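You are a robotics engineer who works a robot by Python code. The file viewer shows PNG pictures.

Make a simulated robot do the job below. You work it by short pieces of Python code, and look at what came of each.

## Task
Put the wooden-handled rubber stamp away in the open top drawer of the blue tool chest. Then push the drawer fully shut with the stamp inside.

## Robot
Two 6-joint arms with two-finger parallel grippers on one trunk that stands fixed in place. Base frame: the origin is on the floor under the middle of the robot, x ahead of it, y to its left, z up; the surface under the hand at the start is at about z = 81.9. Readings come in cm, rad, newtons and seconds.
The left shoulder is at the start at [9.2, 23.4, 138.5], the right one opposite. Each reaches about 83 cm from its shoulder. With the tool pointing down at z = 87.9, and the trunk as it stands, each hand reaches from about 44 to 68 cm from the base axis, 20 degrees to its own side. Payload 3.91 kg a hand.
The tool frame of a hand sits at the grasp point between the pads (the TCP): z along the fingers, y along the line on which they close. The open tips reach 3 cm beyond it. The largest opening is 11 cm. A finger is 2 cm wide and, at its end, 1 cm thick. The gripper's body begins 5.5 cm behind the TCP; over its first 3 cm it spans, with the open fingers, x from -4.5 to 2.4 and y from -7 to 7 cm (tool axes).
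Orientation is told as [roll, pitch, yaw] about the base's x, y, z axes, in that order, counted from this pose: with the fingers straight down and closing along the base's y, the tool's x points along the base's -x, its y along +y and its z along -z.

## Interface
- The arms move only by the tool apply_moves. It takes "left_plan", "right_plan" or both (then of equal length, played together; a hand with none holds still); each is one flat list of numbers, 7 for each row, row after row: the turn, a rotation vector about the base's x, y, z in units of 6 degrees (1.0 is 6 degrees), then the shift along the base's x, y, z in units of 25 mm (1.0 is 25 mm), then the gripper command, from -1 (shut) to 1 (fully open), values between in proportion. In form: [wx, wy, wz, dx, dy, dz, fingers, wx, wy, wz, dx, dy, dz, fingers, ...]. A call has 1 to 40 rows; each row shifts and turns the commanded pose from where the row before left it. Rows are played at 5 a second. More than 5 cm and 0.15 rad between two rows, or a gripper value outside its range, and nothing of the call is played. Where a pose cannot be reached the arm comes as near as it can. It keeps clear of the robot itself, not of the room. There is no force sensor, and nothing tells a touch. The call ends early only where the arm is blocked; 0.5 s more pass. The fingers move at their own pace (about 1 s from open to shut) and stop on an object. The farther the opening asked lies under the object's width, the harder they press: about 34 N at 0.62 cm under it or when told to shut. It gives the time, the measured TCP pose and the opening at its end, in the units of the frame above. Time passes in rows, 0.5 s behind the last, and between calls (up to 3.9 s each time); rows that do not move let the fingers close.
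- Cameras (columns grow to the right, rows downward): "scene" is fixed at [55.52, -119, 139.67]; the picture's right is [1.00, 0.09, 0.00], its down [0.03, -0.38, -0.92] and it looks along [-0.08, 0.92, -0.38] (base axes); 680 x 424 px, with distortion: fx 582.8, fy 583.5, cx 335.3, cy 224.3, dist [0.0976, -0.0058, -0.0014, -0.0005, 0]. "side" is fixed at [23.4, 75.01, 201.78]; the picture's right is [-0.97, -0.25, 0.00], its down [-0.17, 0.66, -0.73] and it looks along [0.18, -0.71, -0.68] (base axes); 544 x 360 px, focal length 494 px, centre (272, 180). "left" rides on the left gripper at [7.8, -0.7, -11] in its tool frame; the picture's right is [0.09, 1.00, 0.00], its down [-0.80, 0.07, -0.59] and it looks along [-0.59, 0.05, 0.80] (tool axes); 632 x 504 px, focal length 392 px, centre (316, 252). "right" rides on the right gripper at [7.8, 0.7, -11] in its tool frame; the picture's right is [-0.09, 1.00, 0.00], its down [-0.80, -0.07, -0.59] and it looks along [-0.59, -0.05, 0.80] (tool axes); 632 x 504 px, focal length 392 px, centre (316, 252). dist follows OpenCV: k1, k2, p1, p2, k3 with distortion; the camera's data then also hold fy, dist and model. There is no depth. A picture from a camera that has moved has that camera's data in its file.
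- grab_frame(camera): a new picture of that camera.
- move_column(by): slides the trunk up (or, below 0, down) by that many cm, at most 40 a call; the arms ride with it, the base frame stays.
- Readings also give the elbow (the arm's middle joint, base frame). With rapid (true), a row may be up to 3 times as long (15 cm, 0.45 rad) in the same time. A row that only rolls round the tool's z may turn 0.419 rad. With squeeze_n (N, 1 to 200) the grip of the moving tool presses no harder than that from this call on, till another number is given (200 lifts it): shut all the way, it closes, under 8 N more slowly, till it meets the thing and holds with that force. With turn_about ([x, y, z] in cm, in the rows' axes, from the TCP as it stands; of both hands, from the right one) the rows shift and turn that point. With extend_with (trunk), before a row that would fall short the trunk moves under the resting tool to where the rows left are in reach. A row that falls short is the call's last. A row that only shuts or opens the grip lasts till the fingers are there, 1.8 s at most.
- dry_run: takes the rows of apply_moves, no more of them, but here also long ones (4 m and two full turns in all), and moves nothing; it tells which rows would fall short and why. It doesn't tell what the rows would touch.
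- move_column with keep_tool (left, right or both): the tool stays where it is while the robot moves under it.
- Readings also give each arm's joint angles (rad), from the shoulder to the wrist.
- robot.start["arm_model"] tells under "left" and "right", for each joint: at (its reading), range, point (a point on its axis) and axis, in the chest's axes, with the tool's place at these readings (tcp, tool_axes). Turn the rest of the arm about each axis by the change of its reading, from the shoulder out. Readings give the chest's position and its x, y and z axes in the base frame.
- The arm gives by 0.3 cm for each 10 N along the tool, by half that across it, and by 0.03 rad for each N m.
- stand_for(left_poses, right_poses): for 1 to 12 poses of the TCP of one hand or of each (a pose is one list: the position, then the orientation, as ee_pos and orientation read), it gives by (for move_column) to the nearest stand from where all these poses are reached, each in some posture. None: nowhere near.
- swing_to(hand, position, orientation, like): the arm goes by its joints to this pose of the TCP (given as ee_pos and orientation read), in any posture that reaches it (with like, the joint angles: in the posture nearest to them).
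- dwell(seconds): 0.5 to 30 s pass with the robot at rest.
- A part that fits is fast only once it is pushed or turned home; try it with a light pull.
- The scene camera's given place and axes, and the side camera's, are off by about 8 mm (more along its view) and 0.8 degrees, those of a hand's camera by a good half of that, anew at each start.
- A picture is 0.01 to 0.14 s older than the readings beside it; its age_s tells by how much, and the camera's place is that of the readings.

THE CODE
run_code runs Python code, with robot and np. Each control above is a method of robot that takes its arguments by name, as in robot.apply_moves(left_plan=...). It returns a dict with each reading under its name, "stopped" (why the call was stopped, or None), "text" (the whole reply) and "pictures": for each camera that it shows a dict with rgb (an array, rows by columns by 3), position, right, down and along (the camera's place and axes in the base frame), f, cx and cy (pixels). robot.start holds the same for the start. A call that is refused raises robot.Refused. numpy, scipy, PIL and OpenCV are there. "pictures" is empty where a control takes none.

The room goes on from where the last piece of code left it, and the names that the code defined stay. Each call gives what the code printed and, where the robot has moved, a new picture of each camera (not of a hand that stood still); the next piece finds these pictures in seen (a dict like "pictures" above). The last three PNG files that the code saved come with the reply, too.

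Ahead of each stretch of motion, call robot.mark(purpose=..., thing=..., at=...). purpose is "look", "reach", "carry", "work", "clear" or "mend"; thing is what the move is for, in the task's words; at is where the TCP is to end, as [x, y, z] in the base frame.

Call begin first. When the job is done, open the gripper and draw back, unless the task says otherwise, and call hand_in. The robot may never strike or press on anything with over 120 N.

Request:
begin()

```text
The code runs in /workdir/runs/start0.
t: 0.0
left_ee_pos: [64.17, 23.27, 103.33]
left_orientation: [0.002, -0.001, 0.0]
left_grip_width: 10.99
left_joint angles: [0.796, 0.173, 0.0, 1.101, 0.204, -1.876, 0.119]
left_elbow: [35.31, 26.6, 115.48]
right_ee_pos: [32.5, -44.87, 112.32]
right_orientation: [0.002, 0.001, 0.0]
right_grip_width: 10.99
right_joint angles: [-0.248, 1.55, 0.0, 2.201, 1.415, -1.384, 0.579]
right_elbow: [7.27, -58.74, 137.33]
trunk travel left (down, up): [-87.5, 6.5]
chest position: [0.38, -0.14, 138.01]
chest axes: [[1.0, 0.0, -0.0037], [0.0, 1.0, 0.0015], [0.0037, -0.0015, 1.0]]
at 0 s; pictures: scene, right, left, side
```

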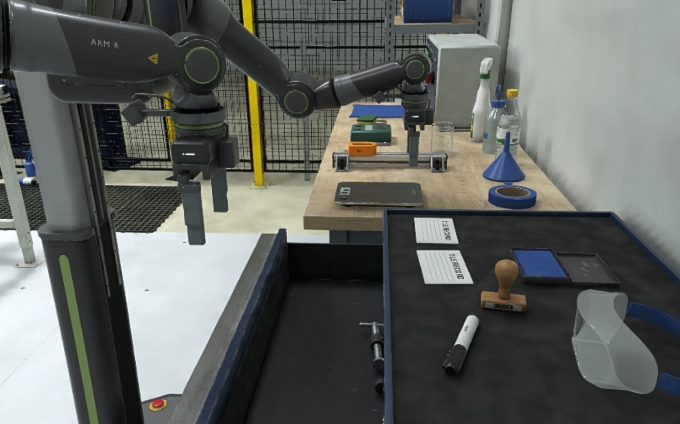

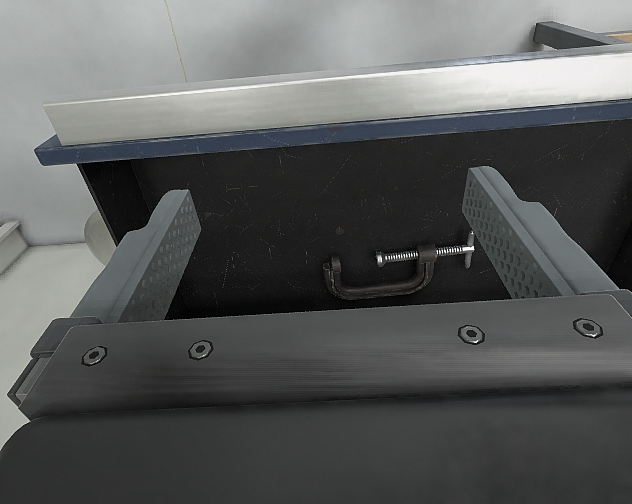

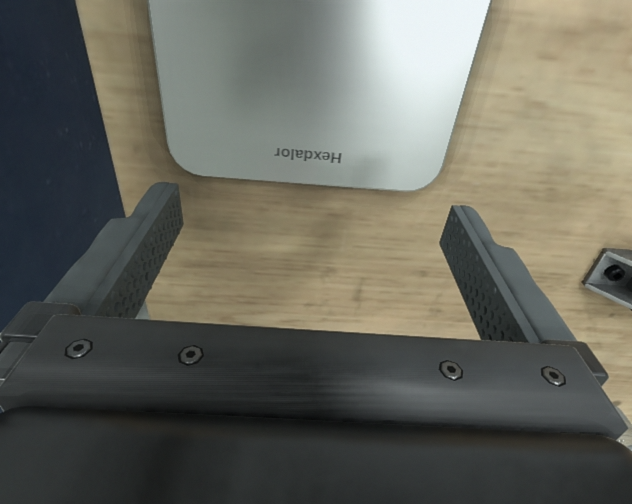

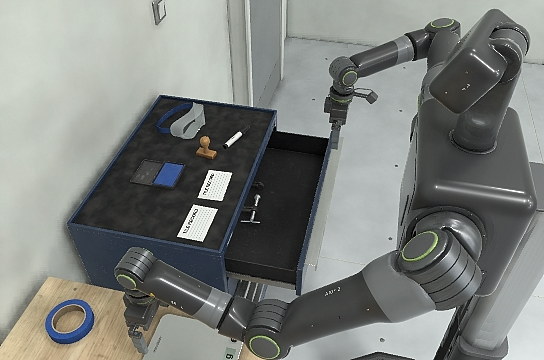

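```python
from PIL import Image
import cv2
S=robot.start
print(S.keys())
for k,v in S['pictures'].items():
    print(k,{a:b for a,b in v.items() if a!='rgb'})
def up(img,box,s,name):
    im=Image.fromarray(np.asarray(img)).crop(box)
    im=im.resize((im.width*s,im.height*s),Image.BICUBIC); im.save(name)
up(S['pictures']['scene']['rgb'],(340,180,680,424),4,'a.png')
up(S['pictures']['side']['rgb'],(130,80,370,320),5,'b.png')
up(S['pictures']['scene']['rgb'],(140,180,440,424),4,'c.png')
print(S['arm_model'])
```

```text
dict_keys(['stopped', 'text', 't', 'left_ee_pos', 'left_orientation', 'left_grip_width', 'left_joint angles', 'left_elbow', 'right_ee_pos', 'right_orientation', 'right_grip_width', 'right_joint angles', 'right_elbow', 'trunk travel left (down, up)', 'chest position', 'chest axes', 'pictures', 'arm_model'])
scene {'position': array([  55.52, -119.  ,  139.67]), 'right': array([0.996 , 0.0888, 0.    ]), 'down': array([ 0.0341, -0.3822, -0.9234]), 'along': array([-0.082 ,  0.9198, -0.3837]), 'f': 582.8, 'cx': 335.3, 'cy': 224.3, 'fy': 583.5, 'dist': array([ 0.0976, -0.0058, -0.0014, -0.0005,  0.    ]), 'model': 'radial', 'age_s': 0.084}
right {'position': array([ 24.79, -44.08, 123.18]), 'right': array([0.0879, 0.9962, 0.0012]), 'down': array([ 0.8008, -0.0713,  0.5946]), 'along': array([ 0.5924, -0.0513, -0.804 ]), 'f': 392.2, 'cx': 316.0, 'cy': 252.0, 'age_s': 0.072}
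left {'position': array([ 56.45,  22.68, 114.21]), 'right': array([-0.0888,  0.996 ,  0.0043]), 'down': array([0.8016, 0.0689, 0.5939]), 'along': array([ 0.5913,  0.0562, -0.8045]), 'f': 392.2, 'cx': 316.0, 'cy': 252.0, 'age_s': 0.091}
side {'position': array([ 23.4 ,  75.01, 201.78]), 'right': array([-0.9688, -0.2478,  0.    ]), 'down': array([-0.1695,  0.6627, -0.7294]), 'along': array([ 0.1807, -0.7067, -0.684 ]), 'f': 494.5, 'cx': 272.0, 'cy': 180.0, 'age_s': 0.091}
{'left': {'at': [0.79622, 0.17314, 0.0, 1.1006, 0.20368, -1.87553, 0.11816], 'range': [[-1.15192, 2.96706], [-0.40143, 2.56563], [0.0, 0.0], [0.03491, 2.51327], [-2.86234, 2.86234], [-2.00713, 2.00713], [-3.00197, 3.00197]], 'point': [[7.49, 16.71, 0.02], [8.73, 23.58, 0.52], [16.24, 24.6, -6.75], [35.16, 26.63, -22.32], [44.57, 25.91, -21.34], [63.21, 23.69, -15.3], [63.25, 23.69, -20.8]], 'axis': [[0.0009, -0.9693, -0.2459], [0.6968, -0.1758, 0.6953], [0.0, 0.0, 0.0], [-0.0541, -0.9796, -0.1934], [-0.9452, 0.1127, -0.3063], [-0.1181, -0.993, -0.0008], [-0.0067, 0.0, 1.0]], 'slides': [False, False, False, False, False, False, False], 'tcp': [63.34, 23.69, -34.3], 'tool_axes': [[-1.0, 0.0003, -0.0067], [0.0003, 1.0, 0.0], [0.0067, 0.0, -1.0]]}, 'right': {'at': [-0.24853, 1.54933, 0.0, 2.20121, 1.41494, -1.3837, 0.58015], 'range': [[-1.15192, 2.96706], [-0.40143, 2.56563], [0.0, 0.0], [0.03491, 2.51327], [-2.86234, 2.86234], [-2.00713, 2.00713], [-3.00197, 3.00197]], 'point': [[7.49, -16.29, 0.07], [7.07, -23.28, 0.13], [6.38, -33.75, 0.0], [6.7, -58.32, -0.76], [15.37, -55.01, -2.75], [31.59, -44.39, -6.35], [31.62, -44.39, -11.85]], 'axis': [[-0.0009, -0.9685, 0.2489], [-0.9702, 0.0612, 0.2346], [0.0, 0.0, 0.0], [0.2334, -0.0273, 0.972], [0.8226, 0.5386, -0.1824], [0.5485, -0.8361, 0.0045], [0.0056, -0.0017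, -1.0]], 'slides': [False, False, False, False, False, False, False], 'tcp': [31.7, -44.42, -25.35], 'tool_axes': [[-1.0, -0.0004, -0.0056], [-0.0004, 1.0, -0.0017], [0.0056, -0.0017, -1.0]]}}
at 0 s; pictures: a.png, b.png, c.png
```

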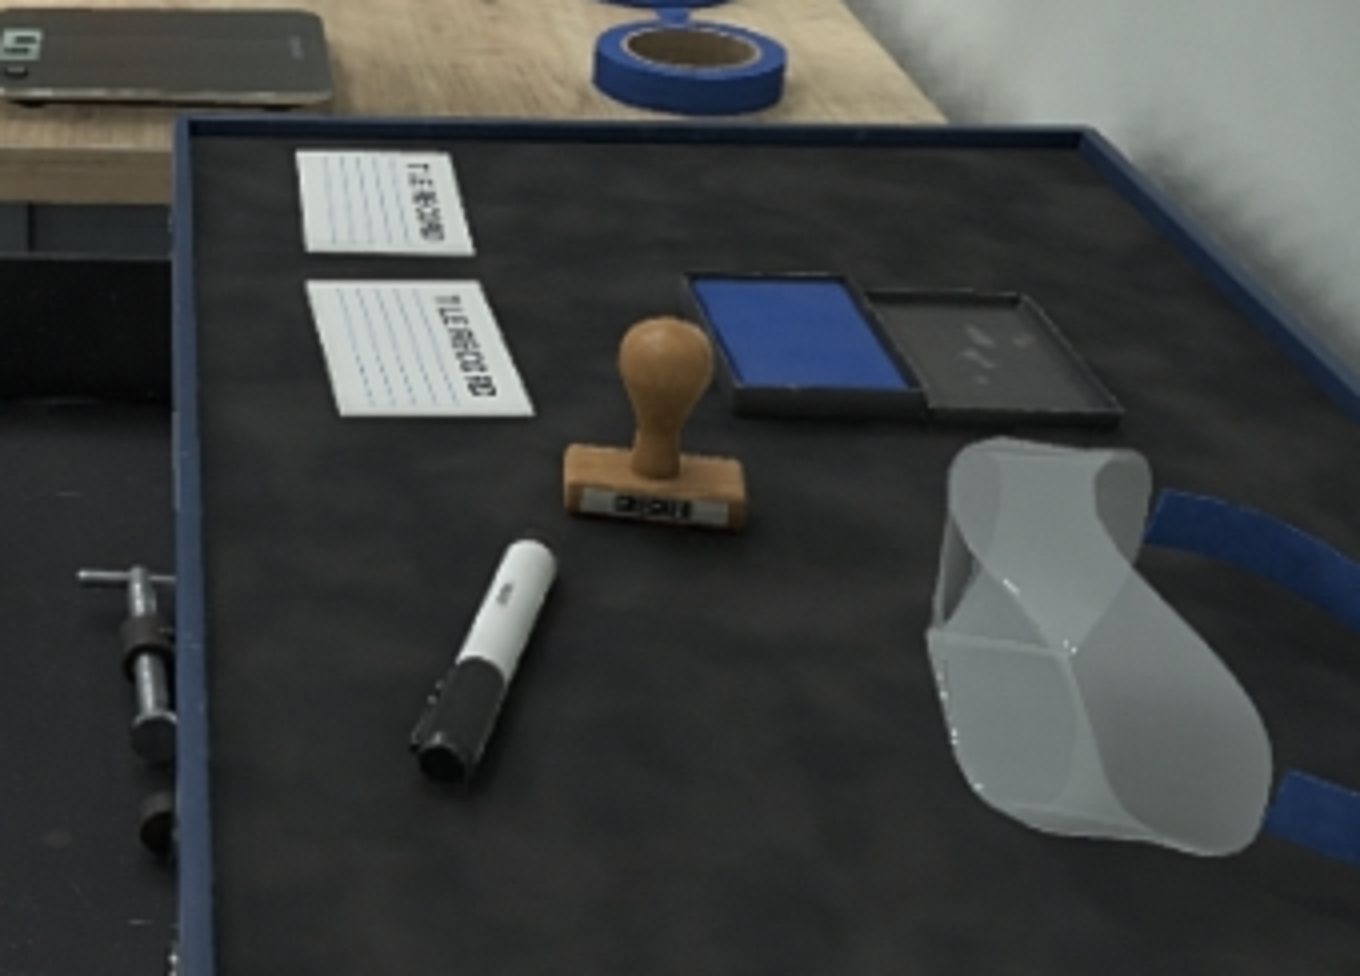

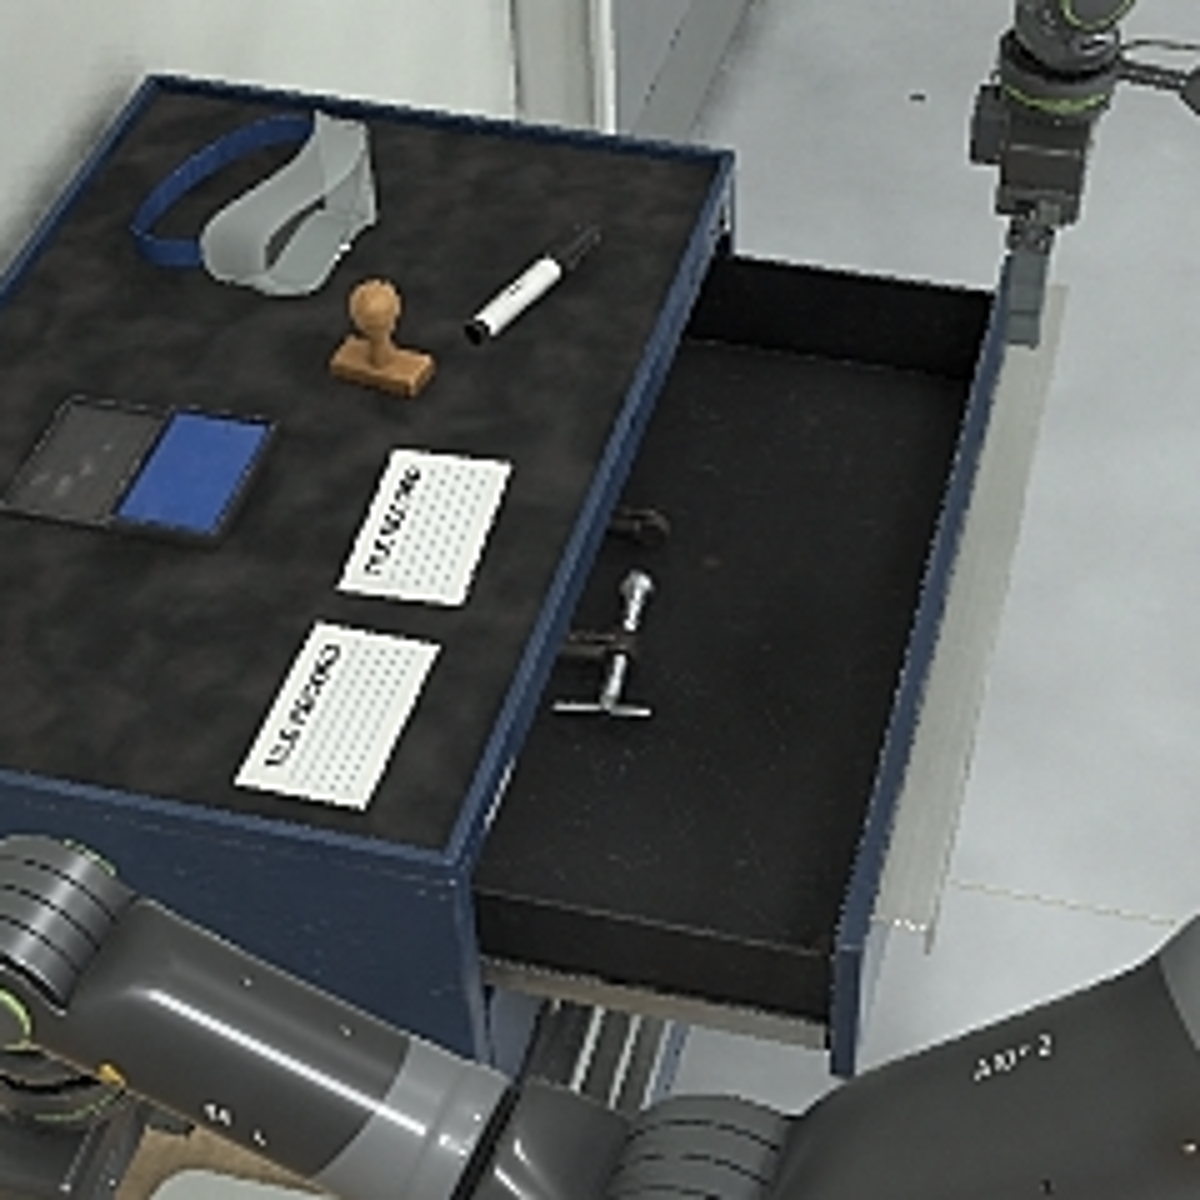

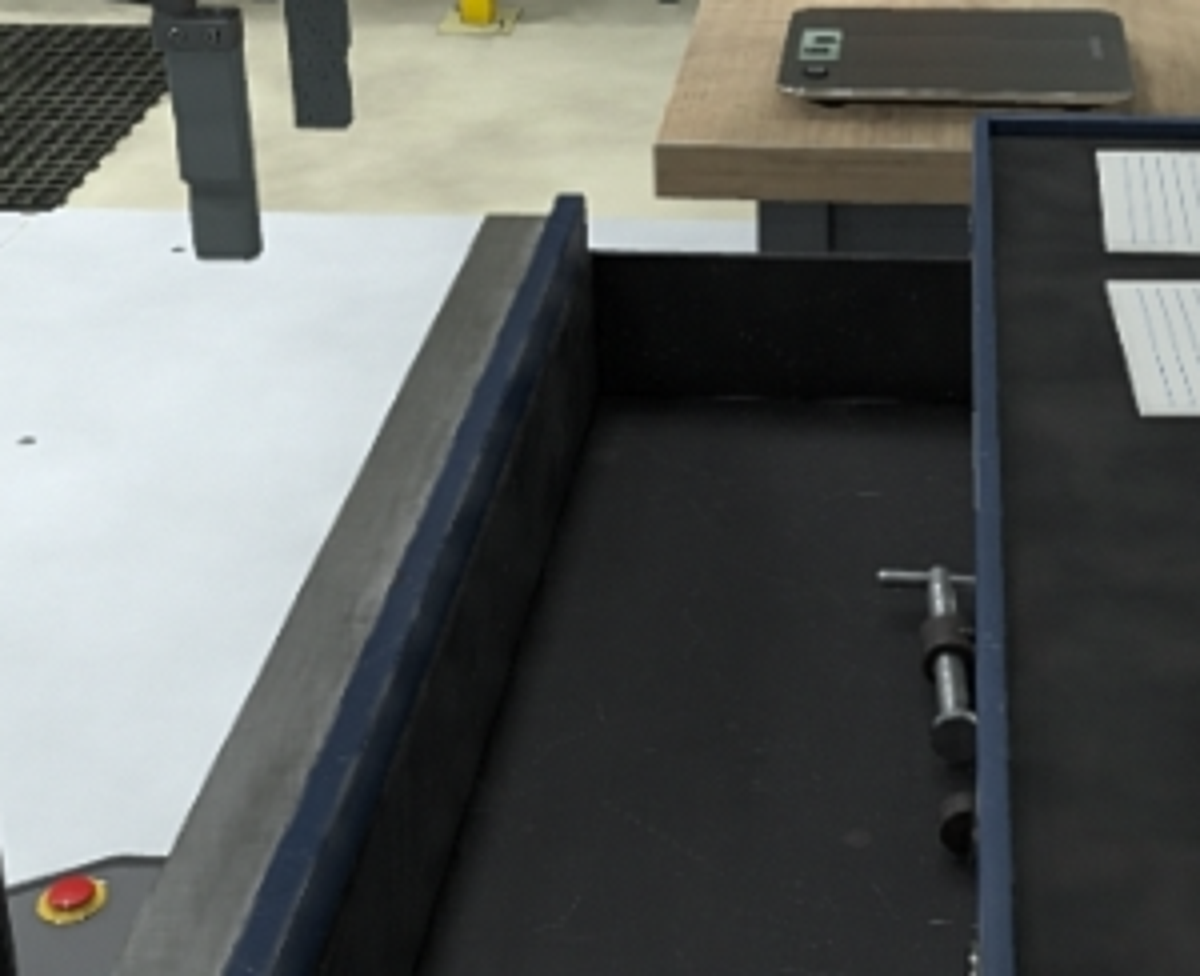

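```python
P0=S['pictures']
def ray(c,uv):
    u,v=uv
    fx=c['f']; fy=c.get('fy',fx)
    if c.get('dist') is not None and np.any(c.get('dist')):
        K=np.array([[fx,0,c['cx']],[0,fy,c['cy']],[0,0,1]])
        x,y=cv2.undistortPoints(np.array([[[u,v]]],float),K,np.array(c['dist'],float))[0,0]
    else: x,y=(u-c['cx'])/fx,(v-c['cy'])/fy
    d=np.array(c['right'])*x+np.array(c['down'])*y+np.array(c['along'])
    return np.array(c['position'],float),d/np.linalg.norm(d)
def proj(c,p):
    p=np.array(p,float)-c['position']
    x,y,z=p@c['right'],p@c['down'],p@c['along']
    x/=z;y/=z
    if c.get('dist') is not None:
        k1,k2,p1,p2,k3=c['dist']; r2=x*x+y*y; f=1+k1*r2+k2*r2*r2+k3*r2**3
        x,y=x*f+2*p1*x*y+p2*(r2+2*x*x),y*f+p1*(r2+2*y*y)+2*p2*x*y
    return np.array([x*c['f']+c['cx'],y*c.get('fy',c['f'])+c['cy']])
def tri(*obs):
    A=np.zeros((3,3));b=np.zeros(3);rs=[]
    for c,uv in obs:
        o,d=ray(c,uv);M=np.eye(3)-np.outer(d,d);A+=M;b+=M@o;rs.append((o,M))
    p=np.linalg.solve(A,b)
    return p.round(2),[round(float(np.linalg.norm(M@(p-o))),2) for o,M in rs]
def onz(c,uv,z):
    o,d=ray(c,uv);return (o+d*(z-o[2])/d[2]).round(2)
def onx(c,uv,x):
    o,d=ray(c,uv);return (o+d*(x-o[0])/d[0]).round(2)
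def ony(c,uv,y):
    o,d=ray(c,uv);return (o+d*(y-o[1])/d[1]).round(2)
A=lambda X,Y:(340+X/4,180+Y/4)
B=lambda X,Y:(130+X/5,80+Y/5)
C=lambda X,Y:(140+X/4,180+Y/4)
sc,sd,rt=P0['scene'],P0['side'],P0['right']
pairs={'knob':(A(665,362),B(375,305)),
'chest front left top':(A(180,117),B(462,868)),
'card1 a':(A(296,151),B(365,809)),'card1 b':(A(450,153),B(235,784)),'card1 c':(A(475,255),B(319,621)),'card1 d':(A(309,251),B(441,644)),
'card2 a':(A(305,281),B(463,605)),'card2 b':(A(478,281),B(336,590)),'card2 c':(A(536,415),B(397,449)),'card2 d':(A(340,415),B(514,462)),
'T end':(A(80,575),B(650,712)),'T mid':(A(137,575),B(608,709)),
'front top left corner':(C(570,196),B(848,948)),
'side wall top front':(C(592,253),B(832,952)),
'handle corner':(C(487,215),B(932,930)),
}
for k,(a,b) in pairs.items(): print(k,tri((sc,a),(sd,b)))
for n in ['right_ee_pos','left_ee_pos']:
    p=np.array(S[n])
    for dy in (-6,6):
        q=p+[0,dy,-3]
        print(n,q,proj(sc,q),proj(sd,q),proj(P0[n.split('_')[0]],q))
up(rt['rgb'],(0,0,632,330),2,'a.png')
up(sd['rgb'],(180,120,240,170),16,'b.png')
up(sc['rgb'],(465,245,545,325),12,'c.png')
```

```text
knob (array([ 74.42, -40.89, 101.22]), [1.06, 1.06])
chest front left top (array([56.51, -3.2 , 95.41]), [0.77, 0.77])
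card1 a (array([62.83, -6.01, 94.97]), [1.1, 1.1])
card1 b (array([70.56, -5.75, 95.07]), [1.02, 1.02])
card1 c (array([ 70.48, -18.73,  95.2 ]), [1.04, 1.04])
card1 d (array([ 62.88, -18.94,  95.11]), [1.01, 1.01])
card2 a (array([ 62.6 , -22.31,  95.14]), [1.05, 1.05])
card2 b (array([ 70.38, -21.46,  95.16]), [1.09, 1.09])
card2 c (array([ 71.17, -34.34,  95.27]), [0.99, 0.99])
card2 d (array([ 63.47, -35.15,  95.25]), [1.04, 1.04])
T end (array([ 52.79, -27.89,  82.48]), [0.9, 0.9])
T mid (array([ 55.43, -27.48,  82.42]), [0.97, 0.97])
front top left corner (array([35.33, -6.48, 91.3 ]), [1.07, 1.07])
side wall top front (array([36.55, -7.88, 88.68]), [0.97, 0.97])
handle corner (array([31.26, -9.  , 91.09]), [0.94, 0.94])
right_ee_pos [ 32.5  -50.87 109.32] [205.553719   233.50164634] [343.92510294 123.67742598] [166.948467   213.34308027]
right_ee_pos [ 32.5  -38.87 109.32] [229.26824773 201.54508798] [338.00562024 147.44380671] [464.59721393 190.07362273]
left_ee_pos [ 64.17  17.27 100.33] [421.99925318 159.48158338] [166.04512872 301.23530687] [160.06880991 190.28095954]
left_ee_pos [ 64.17  29.27 100.33] [419.8245485  146.37093384] [144.32793843 346.71047388] [457.72359709 213.00497789]
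at 0 s; pictures: a.png, b.png, c.png
```

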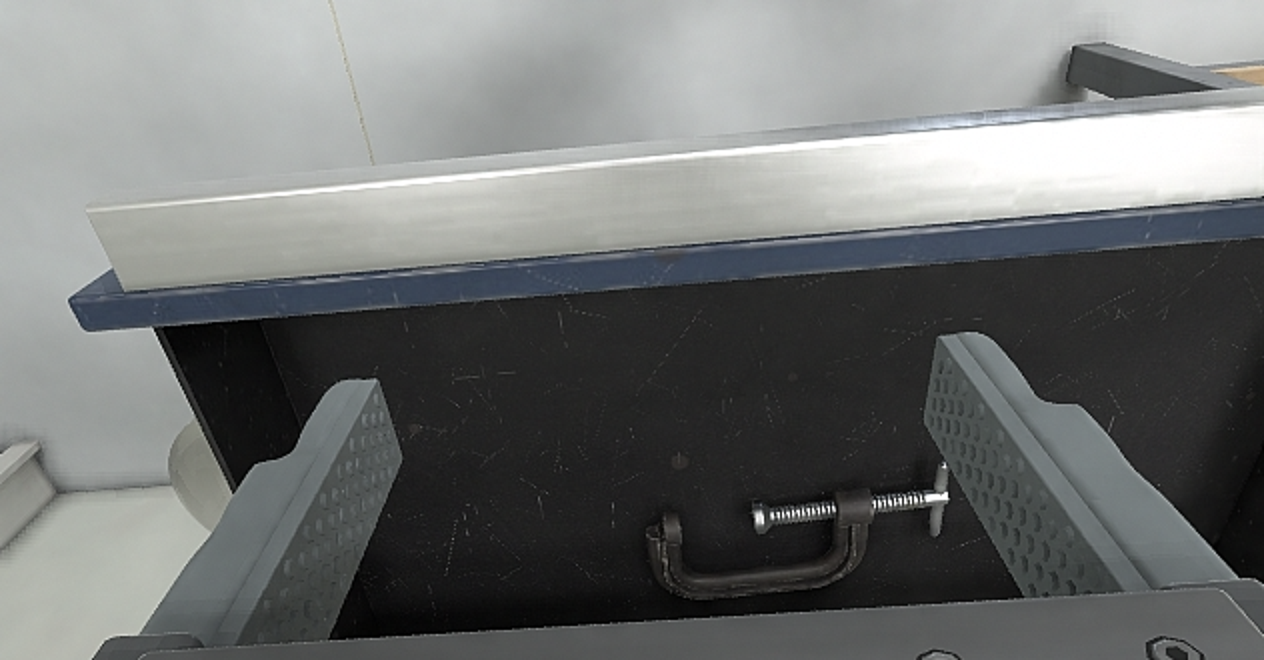

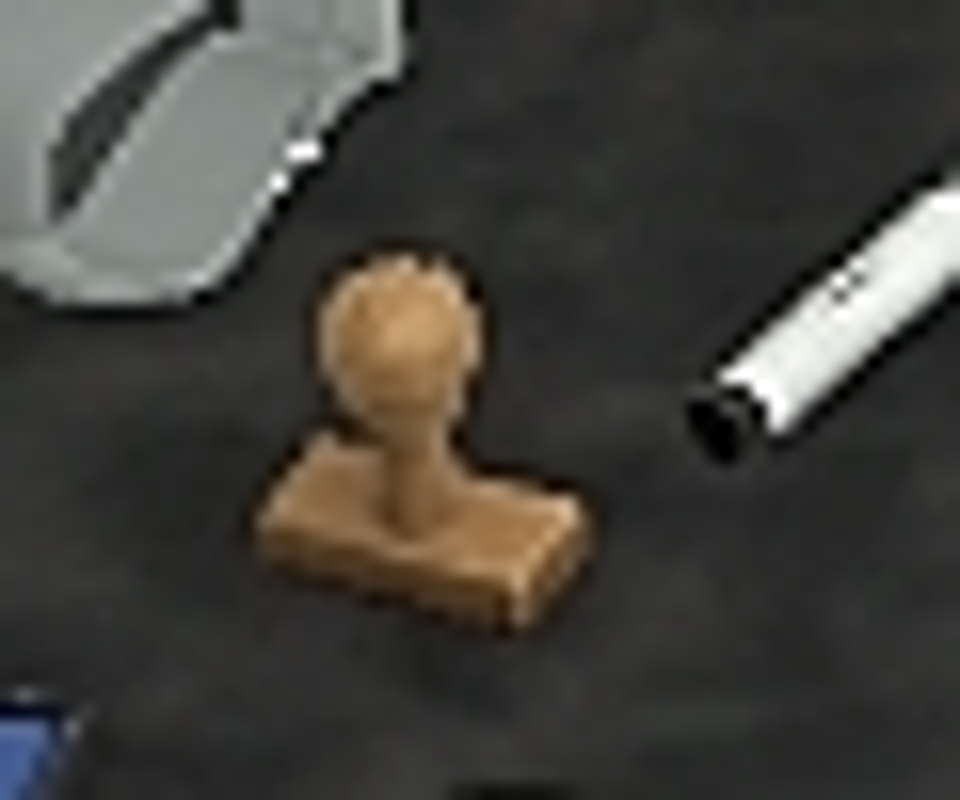

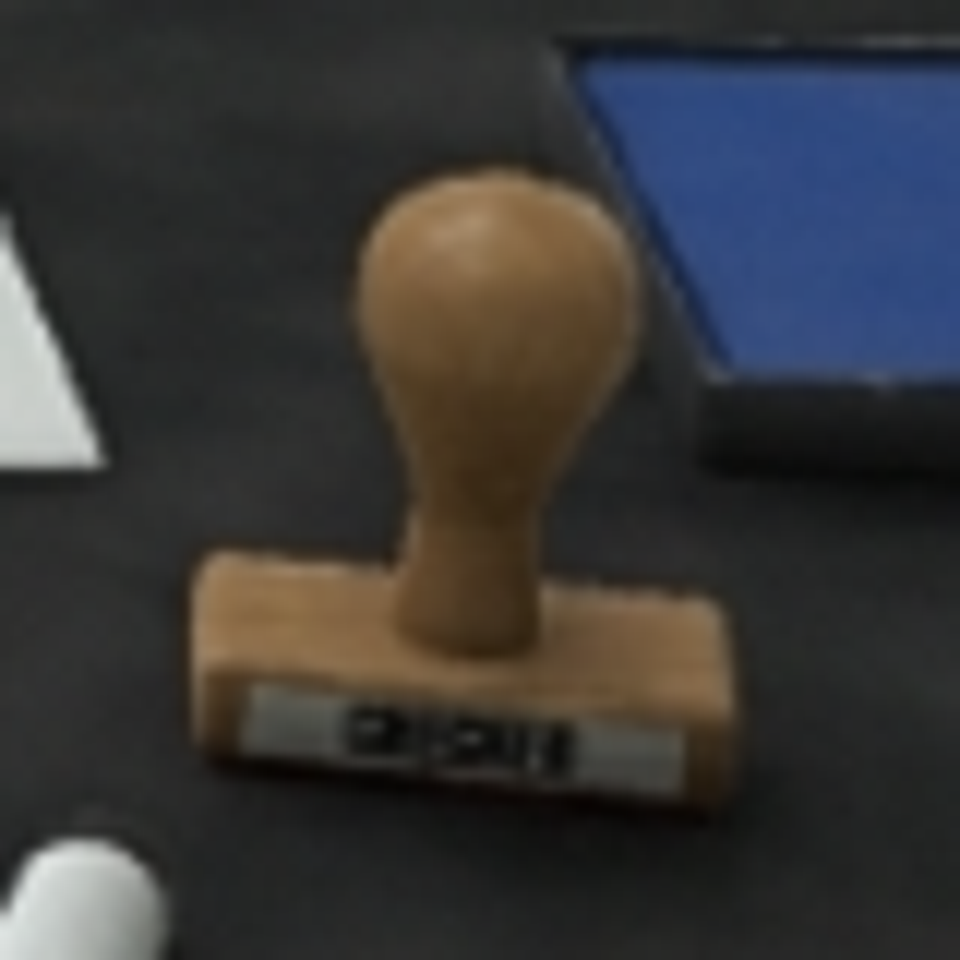

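```python
def up2(img,box,s,name,g=1.0):
    a=np.asarray(img).astype(float)/255
    im=Image.fromarray((255*a**g).astype(np.uint8)).crop(box)
    im=im.resize((im.width*s,im.height*s),Image.BICUBIC); 
    if name: im.save(name)
    return im
def tile(ims,name):
    W=sum(i.width for i in ims);H=max(i.height for i in ims)
    o=Image.new('RGB',(W,H));x=0
    for i in ims:o.paste(i,(x,0));x+=i.width
    o.save(name)
tile([up2(sc['rgb'],(165,160,245,255),8,None,.7),up2(sc['rgb'],(390,95,450,185),8,None,.7)],'a.png')
tile([up2(sd['rgb'],(315,85,375,165),10,None,.7),up2(sd['rgb'],(110,280,170,360),10,None,.7)],'b.png')
up2(sd['rgb'],(200,100,360,320),6,'c.png',.55)
```

```text
at 0 s; pictures: a.png, b.png, c.png
```

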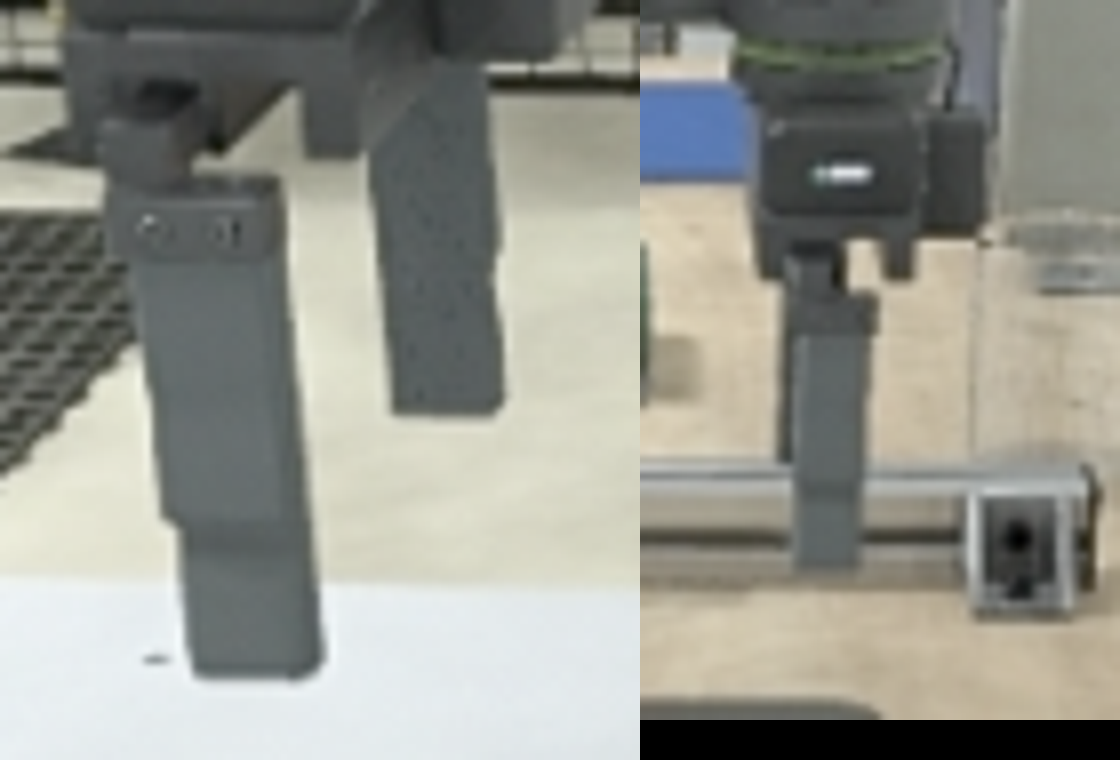

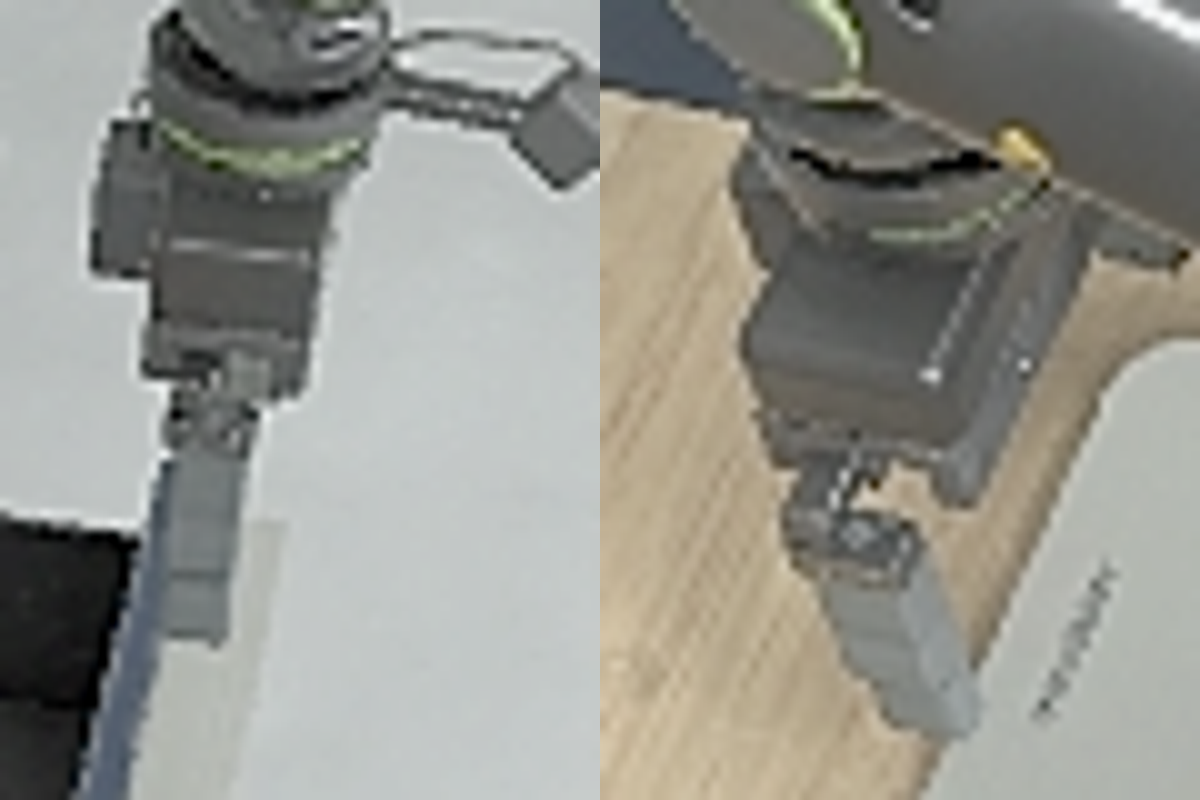

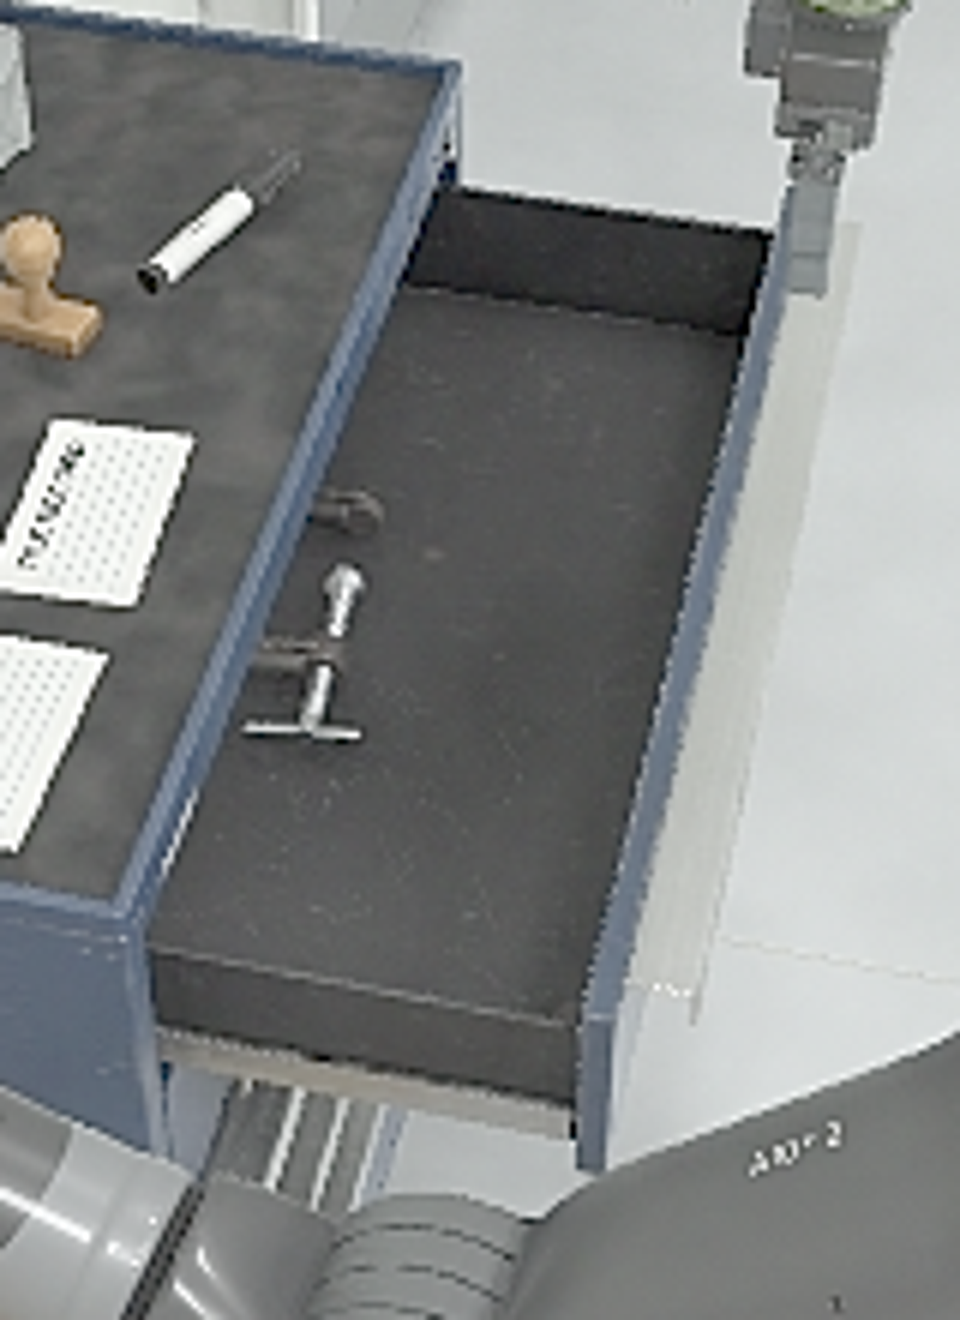

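```python
from scipy.optimize import least_squares
from scipy.spatial.transform import Rotation as Rot
R0=np.diag([-1.,1,-1])
def Rof(o): return Rot.from_euler('xyz',o).as_matrix()@R0
def adj(c,p):
    # p: shift (camera axes), rotvec (camera axes)
    M=np.array([c['right'],c['down'],c['along']],float).T
    M2=M@Rot.from_rotvec(p[3:]).as_matrix()
    d=dict(c);d['position']=np.array(c['position'])+M@p[:3];d['right'],d['down'],d['along']=M2.T
    return d
def toolpt(r,h,q): return np.array(r[h+'_ee_pos'])+Rof(r[h+'_orientation'])@np.array(q,float)
D=lambda X,Y:(200+X/6,100+Y/6)
Rr=lambda X,Y:(X/2,Y/2)
known=[('scene',toolpt(S,'right',[0,-6.5,3]),(196.25,244.9)),('scene',toolpt(S,'right',[0,5.5,3]),(220.4,211.9)),('scene',toolpt(S,'left',[0,-6.5,3]),(413.4,166.3)),
('side',toolpt(S,'right',[0,6.5,3]),(334.3,149.3)),('side',toolpt(S,'left',[0,6.5,3]),(142.8,353.3)),
('r0',toolpt(S,'right',[1,-5.5,3]),Rr(377,379)),('r0',toolpt(S,'right',[-1,-5.5,3]),Rr(402,457)),('r0',toolpt(S,'right',[1,5.5,3]),Rr(940,336)),('r0',toolpt(S,'right',[-1,5.5,3]),Rr(925,414))]
feat={k:[('scene',a),('side',b)] for k,(a,b) in pairs.items()}
feat['T end'].append(('r0',Rr(944,463)));feat['T mid'].append(('r0',Rr(940,498)))
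feat['spot']=[('scene',C(857,838)),('side',D(432,553)),('r0',Rr(680,460))]
feat['pad']=[('scene',A(157,735)),('side',D(345,577)),('r0',Rr(760,517))]
feat['handle right']=[('side',D(862,222)),('r0',Rr(88,207))]
cams={'scene':sc,'side':sd,'r0':rt}
grp={'scene':0,'side':1,'r0':2}
def BA(extra=None):
    names=list(feat)
    X0=np.concatenate([np.zeros(18)]+[tri(*[(cams[c],uv) for c,uv in feat[n]])[0] for n in names])
    def res(X):
        cs={k:adj(cams[k],X[6*grp[k]:6*grp[k]+6]) for k in cams}
        r=[]
        for g,s in enumerate([1,1,.55]):
            r+=list(X[6*g:6*g+3]/(np.array([.6,.6,1.0])*s))+list(X[6*g+3:6*g+6]/(np.radians(.6)*s))
        for c,p,uv in known: r+=list((proj(cs[c],p)-uv)/(0.8 if grp[c]<2 else 2.5))
        pts={n:X[18+3*i:21+3*i] for i,n in enumerate(names)}
        for n in names:
            for c,uv in feat[n]: r+=list((proj(cs[c],pts[n])-uv)/(0.6 if grp[c]<2 else 1.0))
        zs=np.array([pts[n][2] for n in names if n.startswith('card')]); r+=list((zs-zs.mean())/.05)
        r.append((pts['handle right'][2]-pts['handle corner'][2])/.1)
        if extra: r+=extra(pts)
        return np.array(r)
    o=least_squares(res,X0,loss='soft_l1')
    X=o.x
    cs={k:adj(cams[k],X[6*grp[k]:6*grp[k]+6]) for k in cams}
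    pts={n:X[18+3*i:21+3*i] for i,n in enumerate(names)}
    return X,cs,pts,o
X,cs,pts,o=BA()
print(o.cost)
for g in range(3): print(X[6*g:6*g+3].round(2),np.degrees(X[6*g+3:6*g+6]).round(2))
for c,p,uv in known: print(c,(proj(cs[c],p)-uv).round(1))
for n in pts: print(n,pts[n].round(2),[(proj(cs[c],pts[n])-uv).round(1).tolist() for c,uv in feat[n]])
```

```text
13.721945890300185
[ 0.33 -0.25 -0.32] [0.56 0.56 0.81]
[-0.13 -0.52  0.09] [-0.02  0.4   0.89]
[-0.66  0.01 -0.23] [-0.48  0.22 -0.05]
scene [ 0.2 -0.2]
scene [-0.  -0.2]
scene [ 0.3 -0.2]
side [-0.  -0.2]
side [0. 0.]
r0 [-0.  -2.1]
r0 [0.5 0.6]
r0 [-1.2 -2.6]
r0 [-0.9  3.1]
knob [ 74.36 -41.88 102.05] [[0.1, -0.0], [0.2, 0.1]]
chest front left top [57.21 -3.24 96.64] [[-0.7, 0.1], [-1.9, -0.2]]
card1 a [63.3  -6.41 96.16] [[0.1, -0.3], [0.1, -0.1]]
card1 b [71.05 -6.46 96.16] [[-0.1, -0.1], [-0.1, -0.1]]
card1 c [ 70.77 -19.41  96.17] [[0.0, 0.1], [0.0, 0.1]]
card1 d [ 63.21 -19.33  96.17] [[-0.2, 0.0], [-0.3, -0.1]]
card2 a [ 62.86 -22.68  96.17] [[-0.1, 0.0], [-0.1, -0.0]]
card2 b [ 70.6  -22.16  96.16] [[0.2, -0.1], [0.3, 0.0]]
card2 c [ 71.25 -35.04  96.17] [[-0.1, 0.1], [-0.2, 0.0]]
card2 d [ 63.55 -35.53  96.17] [[-0.0, 0.1], [-0.1, 0.1]]
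T end [ 52.98 -27.82  83.63] [[-0.2, 0.2], [-0.3, -0.3], [0.3, 0.1]]
T mid [ 55.61 -27.64  83.63] [[0.2, 0.2], [0.1, -0.6], [0.6, -0.3]]
front top left corner [35.78 -5.75 92.74] [[0.3, -0.0], [0.5, 0.0]]
side wall top front [37.  -7.2 90.1] [[0.0, -0.0], [0.0, 0.0]]
handle corner [31.69 -8.1  92.55] [[-0.0, -0.0], [-0.0, -0.0]]
spot [ 52.67 -43.88  81.73] [[-0.0, 0.1], [0.3, 0.1], [0.1, 0.4]]
pad [ 56.54 -39.02  83.25] [[0.1, -0.1], [0.3, 0.9], [-0.5, 0.4]]
handle right [ 31.77 -66.07  92.56] [[0.0, 0.3], [-0.1, 0.1]]
at 0 s; pictures: none, as the robot has not moved
```

```python
csc,csd,cr=cs['scene'],cs['side'],cs['r0']
E=lambda X,Y:(465+X/12,245+Y/12)
F=lambda X,Y:(180+X/16,120+Y/16)
print('knob',tri((csc,E(498,300)),(csd,F(400,335))))
print('top',ony(csc,E(497,172),-41.6),'left/right',ony(csc,E(358,300),-41.9),ony(csc,E(638,300),-41.9))
print('neck',ony(csc,E(412,505),-41.9),ony(csc,E(540,515),-41.9),'foot',ony(csc,E(395,615),-41.9),ony(csc,E(542,620),-41.9))
for n,e,f in [('-x+y',E(200,552),F(520,575)),('+x+y',E(725,598),F(255,518)),('-x-y',E(200,665),F(590,500)),('+x-y',E(738,718),F(320,435))]:
    print(n,tri((csc,e),(csd,f)))
print('bottom front',onz(csc,E(205,757),96.4),onz(csc,E(730,810),96.4))
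print('chest corners',onz(csd,B(733,152),96.8),onz(csd,B(148,76),96.8),onz(csd,B(462,868),96.8),onz(csc,A(1090,128),96.8), onz(csc,A(176,117),96.8),onz(csc,A(178,975),96.8))
print('drawer floor',onz(csc,C(597,397),81.75),onz(csc,C(970,403),81.75),onz(csc,C(425,975),81.75),onz(csd,D(742,335),81.75),onz(csd,D(405,287),81.75))
print('wall tops',onz(csd,D(775,233),90.1),onz(csd,D(455,185),90.1),onz(csd,D(150,945),90.1),onz(cr,Rr(155,328),90.1))
print('front top',[onz(cr,Rr(*p),92.74) for p in [(68,298),(83,331),(1263,238),(1263,203)]])
print('handle',[onz(cr,Rr(*p),92.55) for p in [(88,207),(1263,105),(123,291)]])
print('handle lip',[onx(cr,Rr(*p),31.75) for p in [(90,203),(372,165),(1263,86)]], onx(csd,D(695,1023),31.7), onx(csd,D(600,1170),35.0))
print('marker',onz(csc,A(530,560),97.1),onz(csc,A(440,760),97.1))
print('goggles',tri((csc,A(1000,440)),(csd,B(270,270))),onz(csc,A(945,600),96.2),onz(csd,B(300,296),96.2),onz(csd,B(230,285),96.2))
print('pad',onz(csc,A(735,418),96.2),onz(csc,A(925,422),96.2))
up2(sd['rgb'],(205,100,295,300),7,'c.png',.55)
up2(sc['rgb'],(350,190,420,424),5,'a.png',.55)
```

```text
knob (array([ 74.39, -41.86, 102.12]), [0.01, 0.01])
top [ 74.27 -41.6  103.68] left/right [ 72.76 -41.9  102.09] [ 75.98 -41.9  102.19]
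neck [ 73.63 -41.9   99.35] [ 75.13 -41.9   99.27] foot [ 73.56 -41.9   97.84] [ 75.29 -41.9   97.84]
-x+y (array([ 71.61, -40.12,  97.7 ]), [0.08, 0.08])
+x+y (array([ 77.67, -40.78,  97.6 ]), [0.04, 0.04])
-x-y (array([ 71.11, -42.87,  97.6 ]), [0.01, 0.01])
+x-y (array([ 77.24, -43.64,  97.57]), [0.01, 0.01])
bottom front [ 71.25 -42.98  96.4 ] [ 77.22 -43.79  96.4 ]
chest corners [ 57.4 -70.9  96.8] [103.18 -70.64  96.8 ] [56.65 -3.2  96.8 ] [102.9   -3.18  96.8 ] [57.13 -3.58 96.8 ] [ 56.96 -68.75  96.8 ]
drawer floor [37.   -7.56 81.75] [57.13 -7.12 81.75] [ 37.5  -52.39  81.75] [ 38.42 -67.14  81.75] [ 60.06 -66.98  81.75]
wall tops [ 36.95 -67.16  90.1 ] [ 56.88 -67.44  90.1 ] [57.61 -6.98 90.1 ] [ 37.72 -67.41  90.1 ]
front top [array([ 35.12, -68.54,  92.74]), array([ 36.55, -68.66,  92.74]), array([ 36.79, -20.92,  92.74]), array([ 35.42, -21.45,  92.74])]
handle [array([ 31.77, -66.06,  92.55]), array([ 31.96, -22.65,  92.55]), array([ 35.09, -66.31,  92.55])]
handle lip [array([ 31.75, -66.28,  92.03]), array([ 31.75, -55.67,  90.05]), array([ 31.75, -21.54,  90.63])] [31.7  -7.83 90.87] [35.   -3.06 84.88]
marker [ 69.18 -47.57  97.1 ] [ 64.85 -59.25  97.1 ]
goggles (array([ 83.93, -45.7 , 100.94]), [0.78, 0.78]) [ 82.95 -47.61  96.2 ] [ 82.75 -48.51  96.2 ] [ 87.9  -48.57  96.2 ]
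pad [ 78.93 -34.79  96.2 ] [ 86.08 -34.62  96.2 ]
at 0 s; pictures: c.png, a.png
```

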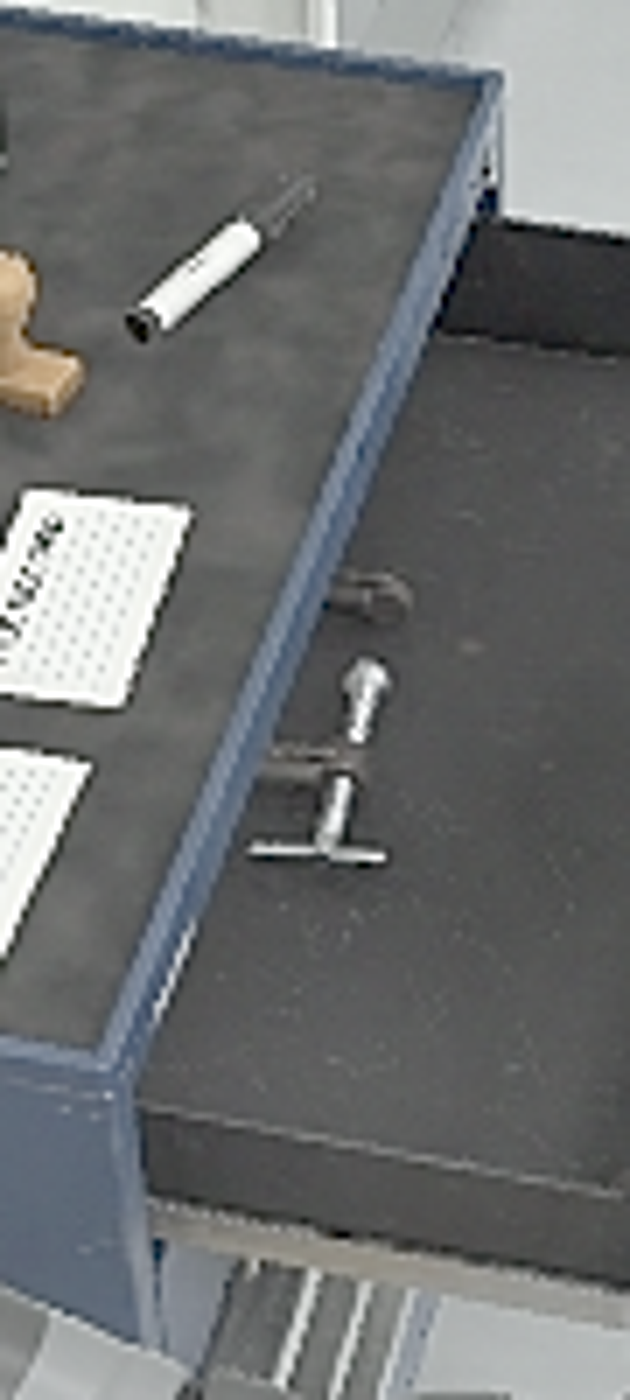

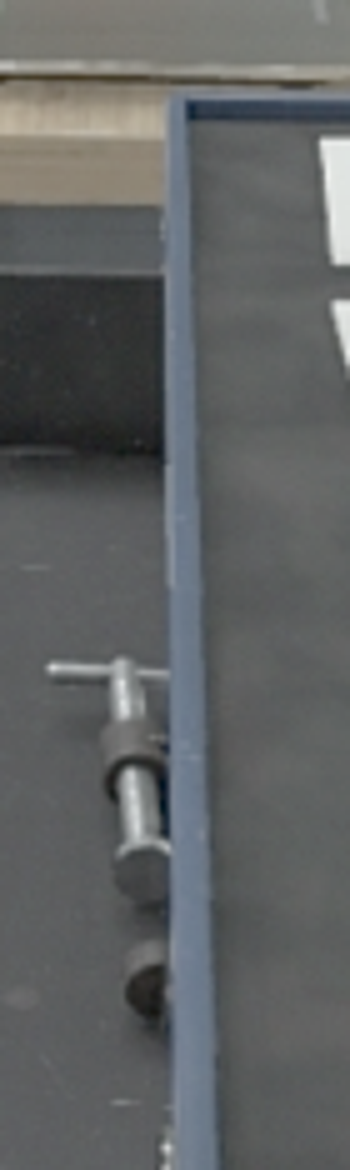

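```python
AM=S['arm_model']['right']
CH=np.array(S['chest position']);CA=np.array(S['chest axes']).T
def fk(q):
    R=np.eye(3);t=np.zeros(3);pts=[]
    for i in range(7):
        a=np.array(AM['axis'][i]);p=np.array(AM['point'][i])
        pts.append(CH+CA@(R@p+t))
        if np.linalg.norm(a)<.5: continue
        Ri=Rot.from_rotvec(a/np.linalg.norm(a)*(q[i]-AM['at'][i])).as_matrix()
        t=R@(p-Ri@p)+t;R=R@Ri
    return CH+CA@(R@np.array(AM['tcp'])+t),CA@R@np.array(AM['tool_axes']).T,pts
q0=np.array(AM['at']);off=np.array(S['right_ee_pos'])-fk(q0)[0];print(off)
def ik(p,R,q):
    idx=[0,1,3,4,5,6]
    def f(x):
        qq=np.zeros(7);qq[idx]=x;a,b,_=fk(qq)
        return np.r_[a+off-p,20*Rot.from_matrix(b@R.T).as_rotvec()]
    lo=np.array(AM['range'])[idx]
    o=least_squares(f,np.clip(np.array(q)[idx],lo[:,0]+1e-3,lo[:,1]-1e-3),bounds=(lo[:,0],lo[:,1]))
    qq=np.zeros(7);qq[idx]=o.x
    return qq,np.linalg.norm(o.fun)
def RL(lean,yaw): return Rof([0,-np.radians(lean),np.radians(yaw)])
def rows_of(poses,p0,R0_):
    out=[];p,R=np.array(p0,float),R0_
    for pp,RR,g in poses:
        out+=list(Rot.from_matrix(RR@R.T).as_rotvec()/np.radians(6))+list((np.array(pp)-p)/2.5)+[float(g)]
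        p,R=np.array(pp,float),RR
    return [float(x) for x in out]
knob=np.array([74.39,-41.86,102.1])
pS,RS=np.array(S['right_ee_pos']),Rof(S['right_orientation'])
for lean in (15,20,22,25,28,32):
    R=RL(lean,-16);p=knob-1.2*R[:,2]
    q,e=ik(p,R,[.8,.6,0,.8,.5,-1.3,.3])
    d=robot.dry_run(right_plan=rows_of([(p-8*R[:,2],R,.3),(p,R,.3)],pS,RS))
    print(lean,p.round(1),q.round(2),round(e,2),fk(q)[2][3].round(0),d['text'][:400])
```

```text
[ 0.513795 -0.348025 -0.15608 ]
15 [ 74.1 -41.8 103.3] [ 1.16  0.44  0.    0.16  0.32 -1.12  0.03] 0.0 [ 42. -33. 129.] right hand would fall short: row 2 (row 2: joint 3 at its end (1 is at the shoulder); short by 0.3 cm and 0.0 rad; the last pose is in reach with the trunk moved by -5.0 cm; with extend_with the robot looks for a place from which the rows are in reach)
20 [ 74.  -41.7 103.2] [ 0.97  0.44  0.    0.55  0.31 -1.22  0.12] 0.0 [ 39. -34. 123.] every row is in reach
22 [ 74.  -41.7 103.2] [ 0.93  0.44  0.    0.63  0.31 -1.22  0.14] 0.0 [ 38. -34. 122.] every row is in reach
25 [ 73.9 -41.7 103.2] [ 0.88  0.44  0.    0.72  0.3  -1.21  0.16] 0.0 [ 37. -35. 120.] every row is in reach
28 [ 73.8 -41.7 103.2] [ 0.83  0.44  0.    0.79  0.29 -1.18  0.18] 0.0 [ 36. -35. 119.] every row is in reach
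32 [ 73.8 -41.7 103.1] [ 0.78  0.43  0.    0.87  0.27 -1.14  0.21] 0.0 [ 35. -35. 118.] every row is in reach
at 0 s; pictures: scene, side
```

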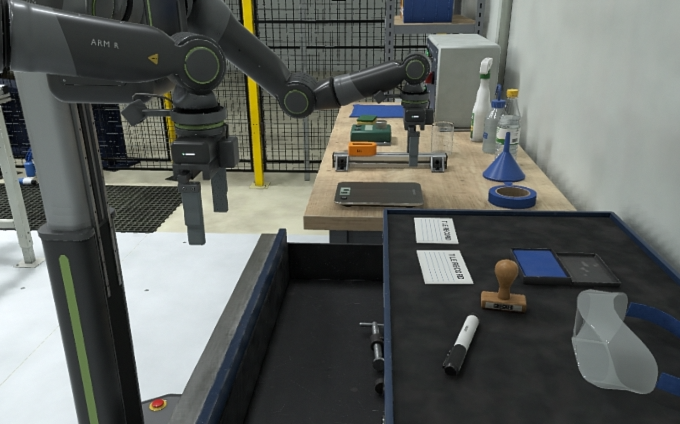

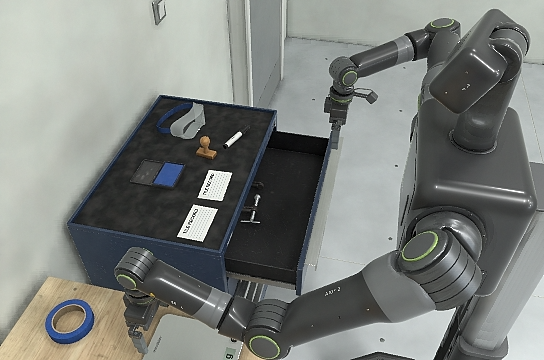

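```python
im=up2(sc['rgb'],(110,70,250,190),8,None,.6)
from PIL import ImageDraw
dr=ImageDraw.Draw(im)
for tx in range(-6,14,2):
    for tz in range(-18,-2,2):
        u=(proj(csc,toolpt(S,'right',[tx,0,tz]))-[110,70])*8
        dr.ellipse([u[0]-2,u[1]-2,u[0]+2,u[1]+2],fill='red');
        if tz in(-10,-14,-6): dr.text((u[0]+3,u[1]),f'{tx},{tz}',fill='yellow')
im.save('a.png')
```

```text
at 0 s; pictures: a.png
```

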